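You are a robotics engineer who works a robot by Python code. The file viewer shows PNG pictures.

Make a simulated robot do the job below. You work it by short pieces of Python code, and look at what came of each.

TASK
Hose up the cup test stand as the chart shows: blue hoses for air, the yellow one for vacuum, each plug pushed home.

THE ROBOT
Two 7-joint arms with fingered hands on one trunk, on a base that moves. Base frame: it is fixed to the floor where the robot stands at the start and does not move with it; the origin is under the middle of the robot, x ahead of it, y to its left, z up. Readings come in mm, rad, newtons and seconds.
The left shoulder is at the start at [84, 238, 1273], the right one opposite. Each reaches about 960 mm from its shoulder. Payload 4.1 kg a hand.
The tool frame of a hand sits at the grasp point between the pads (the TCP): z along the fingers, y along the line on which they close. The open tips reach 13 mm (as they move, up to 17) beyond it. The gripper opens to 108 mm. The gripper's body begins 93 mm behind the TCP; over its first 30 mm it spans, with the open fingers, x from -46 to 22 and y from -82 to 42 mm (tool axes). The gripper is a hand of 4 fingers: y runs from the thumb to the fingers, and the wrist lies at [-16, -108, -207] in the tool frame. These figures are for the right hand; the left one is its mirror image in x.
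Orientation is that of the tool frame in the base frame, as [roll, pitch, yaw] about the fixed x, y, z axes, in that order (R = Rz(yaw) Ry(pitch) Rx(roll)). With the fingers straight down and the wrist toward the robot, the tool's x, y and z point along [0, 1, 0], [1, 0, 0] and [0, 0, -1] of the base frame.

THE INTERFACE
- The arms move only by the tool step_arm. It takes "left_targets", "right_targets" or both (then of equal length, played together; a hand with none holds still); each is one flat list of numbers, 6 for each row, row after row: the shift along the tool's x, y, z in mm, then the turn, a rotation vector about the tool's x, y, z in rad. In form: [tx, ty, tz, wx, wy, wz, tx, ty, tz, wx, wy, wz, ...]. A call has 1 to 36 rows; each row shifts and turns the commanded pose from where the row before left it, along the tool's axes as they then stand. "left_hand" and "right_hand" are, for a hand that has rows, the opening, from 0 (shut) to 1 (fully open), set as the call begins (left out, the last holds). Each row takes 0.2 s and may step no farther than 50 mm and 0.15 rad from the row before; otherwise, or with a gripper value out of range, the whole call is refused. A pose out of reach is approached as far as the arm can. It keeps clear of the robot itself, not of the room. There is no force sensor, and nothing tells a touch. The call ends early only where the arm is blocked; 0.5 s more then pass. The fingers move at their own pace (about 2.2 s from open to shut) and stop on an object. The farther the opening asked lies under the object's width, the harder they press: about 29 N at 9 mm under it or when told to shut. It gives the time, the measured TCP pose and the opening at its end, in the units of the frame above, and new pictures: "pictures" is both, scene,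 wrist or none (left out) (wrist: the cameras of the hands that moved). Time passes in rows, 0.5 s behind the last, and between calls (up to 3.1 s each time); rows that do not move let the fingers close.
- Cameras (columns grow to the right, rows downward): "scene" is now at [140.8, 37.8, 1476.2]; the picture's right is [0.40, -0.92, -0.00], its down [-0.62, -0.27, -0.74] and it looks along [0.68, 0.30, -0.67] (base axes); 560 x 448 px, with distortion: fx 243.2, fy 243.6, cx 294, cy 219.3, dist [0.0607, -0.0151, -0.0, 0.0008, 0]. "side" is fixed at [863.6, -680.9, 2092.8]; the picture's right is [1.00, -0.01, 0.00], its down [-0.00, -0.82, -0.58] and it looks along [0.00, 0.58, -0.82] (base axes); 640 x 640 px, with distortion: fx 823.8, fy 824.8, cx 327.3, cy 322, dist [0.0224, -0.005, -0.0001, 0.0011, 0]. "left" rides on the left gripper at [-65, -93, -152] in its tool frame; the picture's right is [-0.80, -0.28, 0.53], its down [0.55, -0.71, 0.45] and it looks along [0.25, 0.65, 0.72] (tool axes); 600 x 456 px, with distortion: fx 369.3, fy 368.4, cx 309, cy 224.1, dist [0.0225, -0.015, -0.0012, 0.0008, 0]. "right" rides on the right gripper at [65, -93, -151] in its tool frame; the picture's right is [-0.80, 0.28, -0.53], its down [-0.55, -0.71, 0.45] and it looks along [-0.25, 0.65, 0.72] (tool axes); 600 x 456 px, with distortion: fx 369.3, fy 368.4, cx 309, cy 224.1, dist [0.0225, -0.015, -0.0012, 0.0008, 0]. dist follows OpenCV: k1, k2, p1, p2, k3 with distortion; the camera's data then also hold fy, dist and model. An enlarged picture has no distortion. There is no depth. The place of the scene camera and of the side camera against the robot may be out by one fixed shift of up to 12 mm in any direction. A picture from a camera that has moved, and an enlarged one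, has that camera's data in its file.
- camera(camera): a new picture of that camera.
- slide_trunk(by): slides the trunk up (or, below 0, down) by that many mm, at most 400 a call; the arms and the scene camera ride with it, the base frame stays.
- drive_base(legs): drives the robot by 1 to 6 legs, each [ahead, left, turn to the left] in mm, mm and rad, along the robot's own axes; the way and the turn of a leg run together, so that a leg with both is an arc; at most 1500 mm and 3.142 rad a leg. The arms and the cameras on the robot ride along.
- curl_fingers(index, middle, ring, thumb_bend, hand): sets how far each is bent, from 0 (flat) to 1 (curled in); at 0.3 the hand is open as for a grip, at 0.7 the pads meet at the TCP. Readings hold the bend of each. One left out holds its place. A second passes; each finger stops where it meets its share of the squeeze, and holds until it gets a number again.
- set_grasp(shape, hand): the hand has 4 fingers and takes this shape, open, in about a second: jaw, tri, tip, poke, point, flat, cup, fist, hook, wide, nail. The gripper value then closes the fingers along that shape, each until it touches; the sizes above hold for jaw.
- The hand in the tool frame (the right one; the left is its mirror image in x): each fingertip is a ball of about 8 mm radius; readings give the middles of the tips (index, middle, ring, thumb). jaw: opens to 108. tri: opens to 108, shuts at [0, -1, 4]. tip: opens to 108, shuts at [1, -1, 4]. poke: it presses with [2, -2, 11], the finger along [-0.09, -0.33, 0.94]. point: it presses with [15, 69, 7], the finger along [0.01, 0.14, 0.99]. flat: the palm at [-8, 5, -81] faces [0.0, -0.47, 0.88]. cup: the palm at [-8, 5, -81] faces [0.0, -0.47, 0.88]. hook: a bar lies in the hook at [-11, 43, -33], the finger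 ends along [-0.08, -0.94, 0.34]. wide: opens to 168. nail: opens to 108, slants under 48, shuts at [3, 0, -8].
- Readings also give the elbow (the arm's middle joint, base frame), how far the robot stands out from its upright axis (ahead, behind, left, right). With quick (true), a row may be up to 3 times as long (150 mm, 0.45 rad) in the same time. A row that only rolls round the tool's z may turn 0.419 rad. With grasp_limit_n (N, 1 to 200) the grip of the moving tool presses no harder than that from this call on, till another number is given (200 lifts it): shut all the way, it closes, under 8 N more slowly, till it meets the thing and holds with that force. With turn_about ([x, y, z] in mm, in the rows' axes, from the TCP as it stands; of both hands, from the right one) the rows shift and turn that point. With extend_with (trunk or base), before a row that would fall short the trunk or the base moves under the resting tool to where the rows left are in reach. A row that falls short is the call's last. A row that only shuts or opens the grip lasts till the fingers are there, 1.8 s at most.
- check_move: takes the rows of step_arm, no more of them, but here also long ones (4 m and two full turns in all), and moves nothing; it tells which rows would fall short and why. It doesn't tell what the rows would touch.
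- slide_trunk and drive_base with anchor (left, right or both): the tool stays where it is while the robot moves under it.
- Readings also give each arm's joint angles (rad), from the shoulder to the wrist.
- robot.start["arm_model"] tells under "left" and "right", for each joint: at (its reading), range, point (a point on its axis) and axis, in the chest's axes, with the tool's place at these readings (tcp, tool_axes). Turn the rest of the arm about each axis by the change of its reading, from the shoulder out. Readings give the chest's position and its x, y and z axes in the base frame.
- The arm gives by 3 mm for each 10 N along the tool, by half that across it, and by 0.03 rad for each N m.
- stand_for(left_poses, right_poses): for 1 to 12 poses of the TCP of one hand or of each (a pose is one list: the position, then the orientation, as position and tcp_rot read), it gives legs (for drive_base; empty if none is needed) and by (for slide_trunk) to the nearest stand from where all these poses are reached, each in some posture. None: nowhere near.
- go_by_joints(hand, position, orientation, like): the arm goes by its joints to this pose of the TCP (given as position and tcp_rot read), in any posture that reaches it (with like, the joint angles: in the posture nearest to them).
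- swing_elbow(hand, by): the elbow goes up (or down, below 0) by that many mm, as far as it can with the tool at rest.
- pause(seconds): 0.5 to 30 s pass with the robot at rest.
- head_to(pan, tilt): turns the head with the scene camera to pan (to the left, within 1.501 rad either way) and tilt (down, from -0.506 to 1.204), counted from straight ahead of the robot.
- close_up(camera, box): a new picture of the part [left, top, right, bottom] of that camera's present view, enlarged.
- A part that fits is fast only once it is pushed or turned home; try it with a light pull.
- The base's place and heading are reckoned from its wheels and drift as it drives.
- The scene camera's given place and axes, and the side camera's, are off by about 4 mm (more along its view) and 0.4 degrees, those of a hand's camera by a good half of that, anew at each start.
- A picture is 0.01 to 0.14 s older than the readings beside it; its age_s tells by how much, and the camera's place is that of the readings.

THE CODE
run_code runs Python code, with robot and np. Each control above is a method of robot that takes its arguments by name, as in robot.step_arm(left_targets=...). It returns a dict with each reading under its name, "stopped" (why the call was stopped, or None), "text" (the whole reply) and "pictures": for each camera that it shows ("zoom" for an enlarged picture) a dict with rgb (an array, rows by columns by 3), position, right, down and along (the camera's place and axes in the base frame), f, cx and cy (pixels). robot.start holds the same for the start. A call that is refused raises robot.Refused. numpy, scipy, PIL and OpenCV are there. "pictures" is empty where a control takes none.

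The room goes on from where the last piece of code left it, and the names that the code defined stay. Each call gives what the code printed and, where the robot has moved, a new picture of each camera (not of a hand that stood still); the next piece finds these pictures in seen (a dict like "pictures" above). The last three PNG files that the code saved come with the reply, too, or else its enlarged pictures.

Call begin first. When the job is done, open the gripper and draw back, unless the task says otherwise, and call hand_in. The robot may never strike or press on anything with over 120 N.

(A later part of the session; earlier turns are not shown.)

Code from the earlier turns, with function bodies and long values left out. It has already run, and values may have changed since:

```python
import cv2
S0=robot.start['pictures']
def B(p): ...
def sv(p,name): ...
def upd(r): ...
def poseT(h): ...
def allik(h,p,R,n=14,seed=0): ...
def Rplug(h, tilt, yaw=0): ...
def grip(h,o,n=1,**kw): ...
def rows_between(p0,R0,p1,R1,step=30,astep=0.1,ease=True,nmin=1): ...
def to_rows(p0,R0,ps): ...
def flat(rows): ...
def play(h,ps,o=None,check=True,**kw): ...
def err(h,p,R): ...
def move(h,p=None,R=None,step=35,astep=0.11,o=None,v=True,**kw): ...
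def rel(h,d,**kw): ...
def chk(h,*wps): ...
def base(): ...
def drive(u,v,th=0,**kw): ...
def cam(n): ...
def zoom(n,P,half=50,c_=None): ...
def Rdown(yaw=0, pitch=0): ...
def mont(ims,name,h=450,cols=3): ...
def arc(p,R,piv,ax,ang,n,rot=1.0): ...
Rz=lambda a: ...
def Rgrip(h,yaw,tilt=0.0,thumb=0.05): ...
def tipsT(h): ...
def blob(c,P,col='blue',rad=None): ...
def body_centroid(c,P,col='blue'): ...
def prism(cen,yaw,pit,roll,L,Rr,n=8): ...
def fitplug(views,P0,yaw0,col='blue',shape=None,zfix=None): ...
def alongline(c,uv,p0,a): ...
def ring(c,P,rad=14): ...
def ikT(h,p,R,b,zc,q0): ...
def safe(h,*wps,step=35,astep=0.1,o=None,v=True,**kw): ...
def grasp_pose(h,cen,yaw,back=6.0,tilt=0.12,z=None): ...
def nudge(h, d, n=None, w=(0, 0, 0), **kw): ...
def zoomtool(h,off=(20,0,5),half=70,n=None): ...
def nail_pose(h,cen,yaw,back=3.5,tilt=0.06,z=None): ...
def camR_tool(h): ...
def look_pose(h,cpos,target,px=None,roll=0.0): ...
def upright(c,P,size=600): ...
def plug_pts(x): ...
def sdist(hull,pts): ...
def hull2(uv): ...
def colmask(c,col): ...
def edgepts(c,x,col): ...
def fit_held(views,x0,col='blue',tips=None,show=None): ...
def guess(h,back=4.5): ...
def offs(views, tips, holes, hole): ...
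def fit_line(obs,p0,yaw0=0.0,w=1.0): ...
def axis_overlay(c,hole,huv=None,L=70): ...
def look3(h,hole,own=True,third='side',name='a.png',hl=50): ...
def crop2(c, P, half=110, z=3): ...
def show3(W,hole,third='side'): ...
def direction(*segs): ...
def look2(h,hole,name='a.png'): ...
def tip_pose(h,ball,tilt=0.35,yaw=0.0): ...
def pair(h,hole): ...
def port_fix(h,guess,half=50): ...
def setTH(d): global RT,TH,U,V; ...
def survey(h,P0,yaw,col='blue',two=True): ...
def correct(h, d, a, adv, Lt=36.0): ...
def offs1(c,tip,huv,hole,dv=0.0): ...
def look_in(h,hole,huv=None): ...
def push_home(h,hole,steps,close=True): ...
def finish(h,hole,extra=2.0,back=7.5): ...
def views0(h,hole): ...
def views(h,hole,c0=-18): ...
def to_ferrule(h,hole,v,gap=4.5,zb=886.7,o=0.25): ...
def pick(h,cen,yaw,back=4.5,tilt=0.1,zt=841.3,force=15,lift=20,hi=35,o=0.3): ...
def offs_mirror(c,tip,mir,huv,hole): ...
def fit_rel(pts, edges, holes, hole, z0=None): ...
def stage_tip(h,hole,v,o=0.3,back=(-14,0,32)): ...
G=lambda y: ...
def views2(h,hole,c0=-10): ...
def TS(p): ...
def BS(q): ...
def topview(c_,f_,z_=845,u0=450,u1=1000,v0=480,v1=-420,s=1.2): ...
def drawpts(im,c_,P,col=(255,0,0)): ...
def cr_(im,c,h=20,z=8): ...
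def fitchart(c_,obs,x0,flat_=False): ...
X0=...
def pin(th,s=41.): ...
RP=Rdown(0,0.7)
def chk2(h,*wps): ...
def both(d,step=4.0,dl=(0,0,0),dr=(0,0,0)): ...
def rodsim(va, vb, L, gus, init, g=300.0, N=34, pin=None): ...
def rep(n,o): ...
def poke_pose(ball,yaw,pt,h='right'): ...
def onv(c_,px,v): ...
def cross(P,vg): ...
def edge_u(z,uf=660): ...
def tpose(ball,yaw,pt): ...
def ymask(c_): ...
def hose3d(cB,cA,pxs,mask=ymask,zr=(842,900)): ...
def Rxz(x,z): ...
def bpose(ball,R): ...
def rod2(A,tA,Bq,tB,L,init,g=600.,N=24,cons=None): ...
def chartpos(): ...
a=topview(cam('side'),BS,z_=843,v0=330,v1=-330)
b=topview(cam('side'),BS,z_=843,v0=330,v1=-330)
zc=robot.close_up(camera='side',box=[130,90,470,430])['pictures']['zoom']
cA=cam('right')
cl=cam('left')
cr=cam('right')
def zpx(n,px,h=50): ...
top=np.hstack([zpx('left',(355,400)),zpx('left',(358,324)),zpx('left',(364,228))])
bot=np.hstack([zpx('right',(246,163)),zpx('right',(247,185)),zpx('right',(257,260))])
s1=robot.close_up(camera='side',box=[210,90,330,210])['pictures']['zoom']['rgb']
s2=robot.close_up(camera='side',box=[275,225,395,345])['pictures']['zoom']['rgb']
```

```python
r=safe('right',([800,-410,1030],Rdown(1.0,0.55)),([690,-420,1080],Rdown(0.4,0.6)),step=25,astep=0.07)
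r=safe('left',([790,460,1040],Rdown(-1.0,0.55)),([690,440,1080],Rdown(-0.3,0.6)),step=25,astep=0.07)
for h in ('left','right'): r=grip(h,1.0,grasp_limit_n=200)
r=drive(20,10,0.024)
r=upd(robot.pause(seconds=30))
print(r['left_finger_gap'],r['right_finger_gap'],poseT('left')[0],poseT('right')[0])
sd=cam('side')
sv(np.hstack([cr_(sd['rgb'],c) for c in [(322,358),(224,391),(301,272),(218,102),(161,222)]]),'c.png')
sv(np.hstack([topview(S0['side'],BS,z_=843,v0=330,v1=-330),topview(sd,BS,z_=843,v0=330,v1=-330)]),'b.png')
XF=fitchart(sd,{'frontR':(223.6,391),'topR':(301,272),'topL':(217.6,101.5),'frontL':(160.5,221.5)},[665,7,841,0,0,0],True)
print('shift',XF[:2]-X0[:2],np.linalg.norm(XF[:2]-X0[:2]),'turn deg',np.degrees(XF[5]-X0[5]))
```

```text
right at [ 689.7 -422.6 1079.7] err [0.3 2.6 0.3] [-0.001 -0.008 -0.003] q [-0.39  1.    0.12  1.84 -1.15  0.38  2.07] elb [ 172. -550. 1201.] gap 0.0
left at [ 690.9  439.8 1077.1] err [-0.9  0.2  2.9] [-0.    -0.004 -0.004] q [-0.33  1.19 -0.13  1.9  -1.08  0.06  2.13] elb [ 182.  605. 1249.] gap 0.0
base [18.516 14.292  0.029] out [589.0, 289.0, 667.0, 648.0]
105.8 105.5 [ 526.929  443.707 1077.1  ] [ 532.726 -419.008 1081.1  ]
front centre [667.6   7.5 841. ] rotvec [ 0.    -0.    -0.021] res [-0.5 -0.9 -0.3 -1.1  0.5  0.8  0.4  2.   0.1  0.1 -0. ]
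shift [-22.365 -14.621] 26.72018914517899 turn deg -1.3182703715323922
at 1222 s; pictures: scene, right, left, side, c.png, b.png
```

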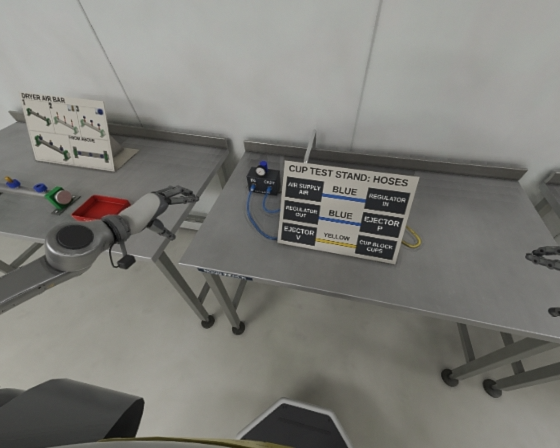

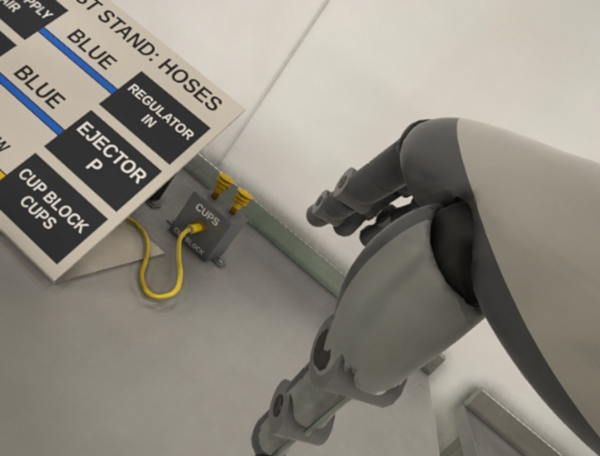

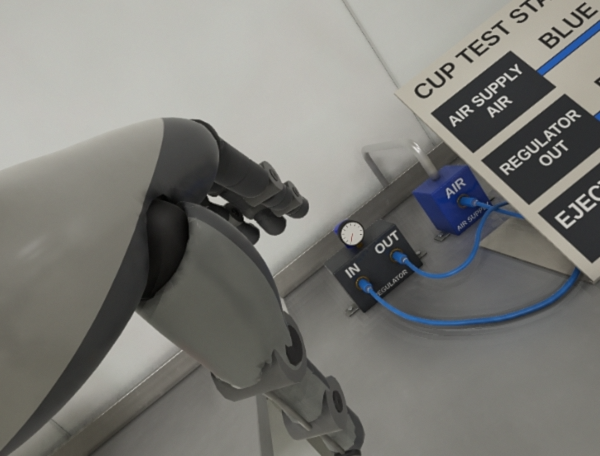

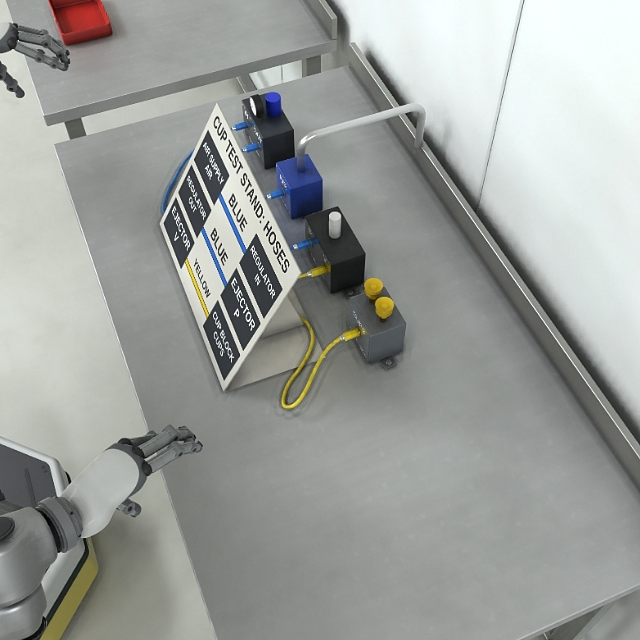

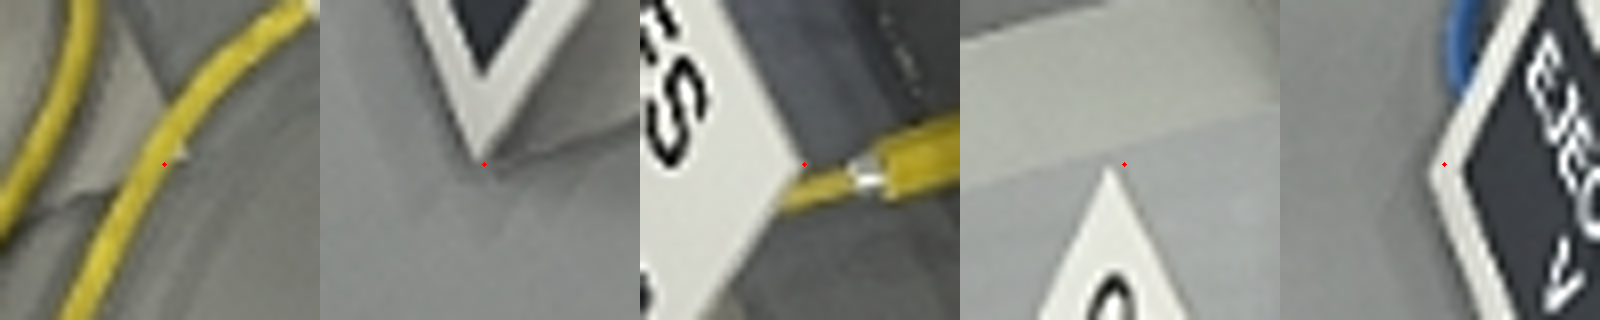

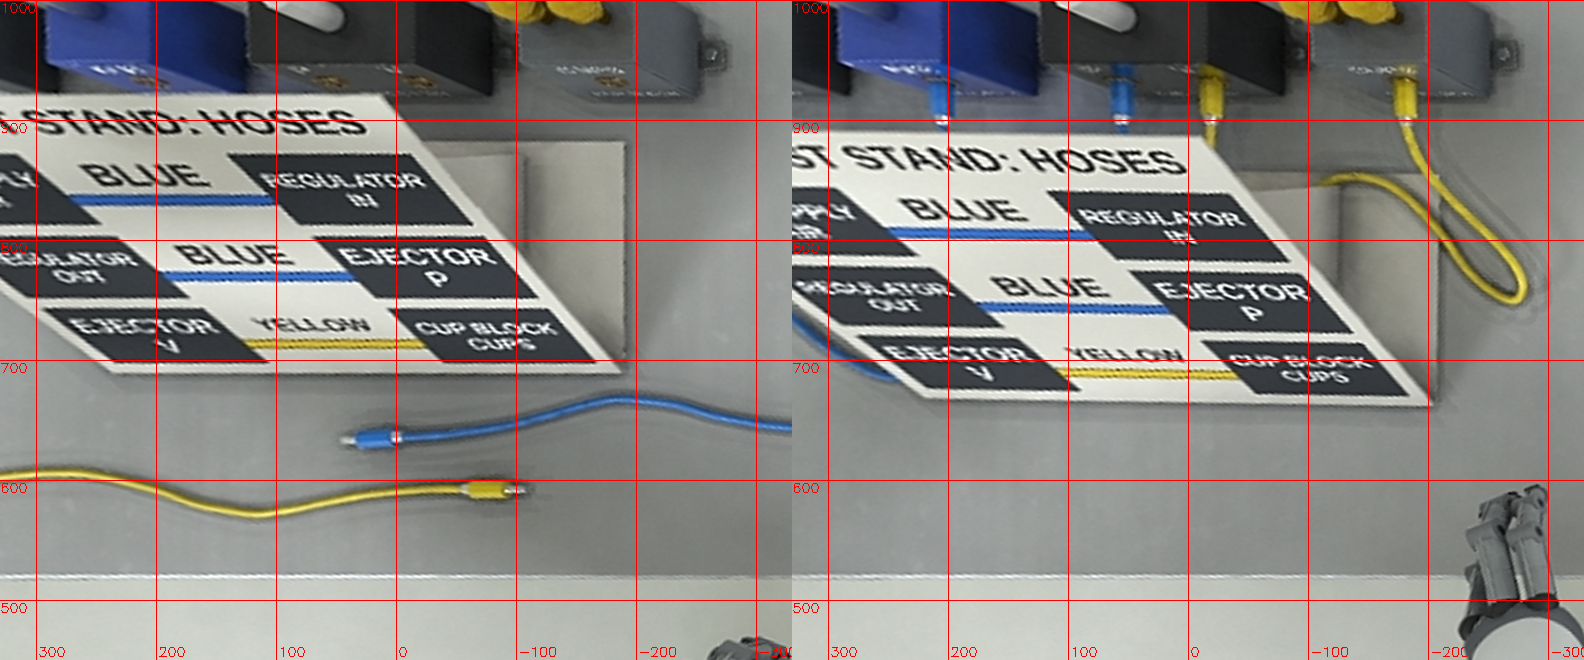

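Request:
hand_in()

```text
Handed in.
```

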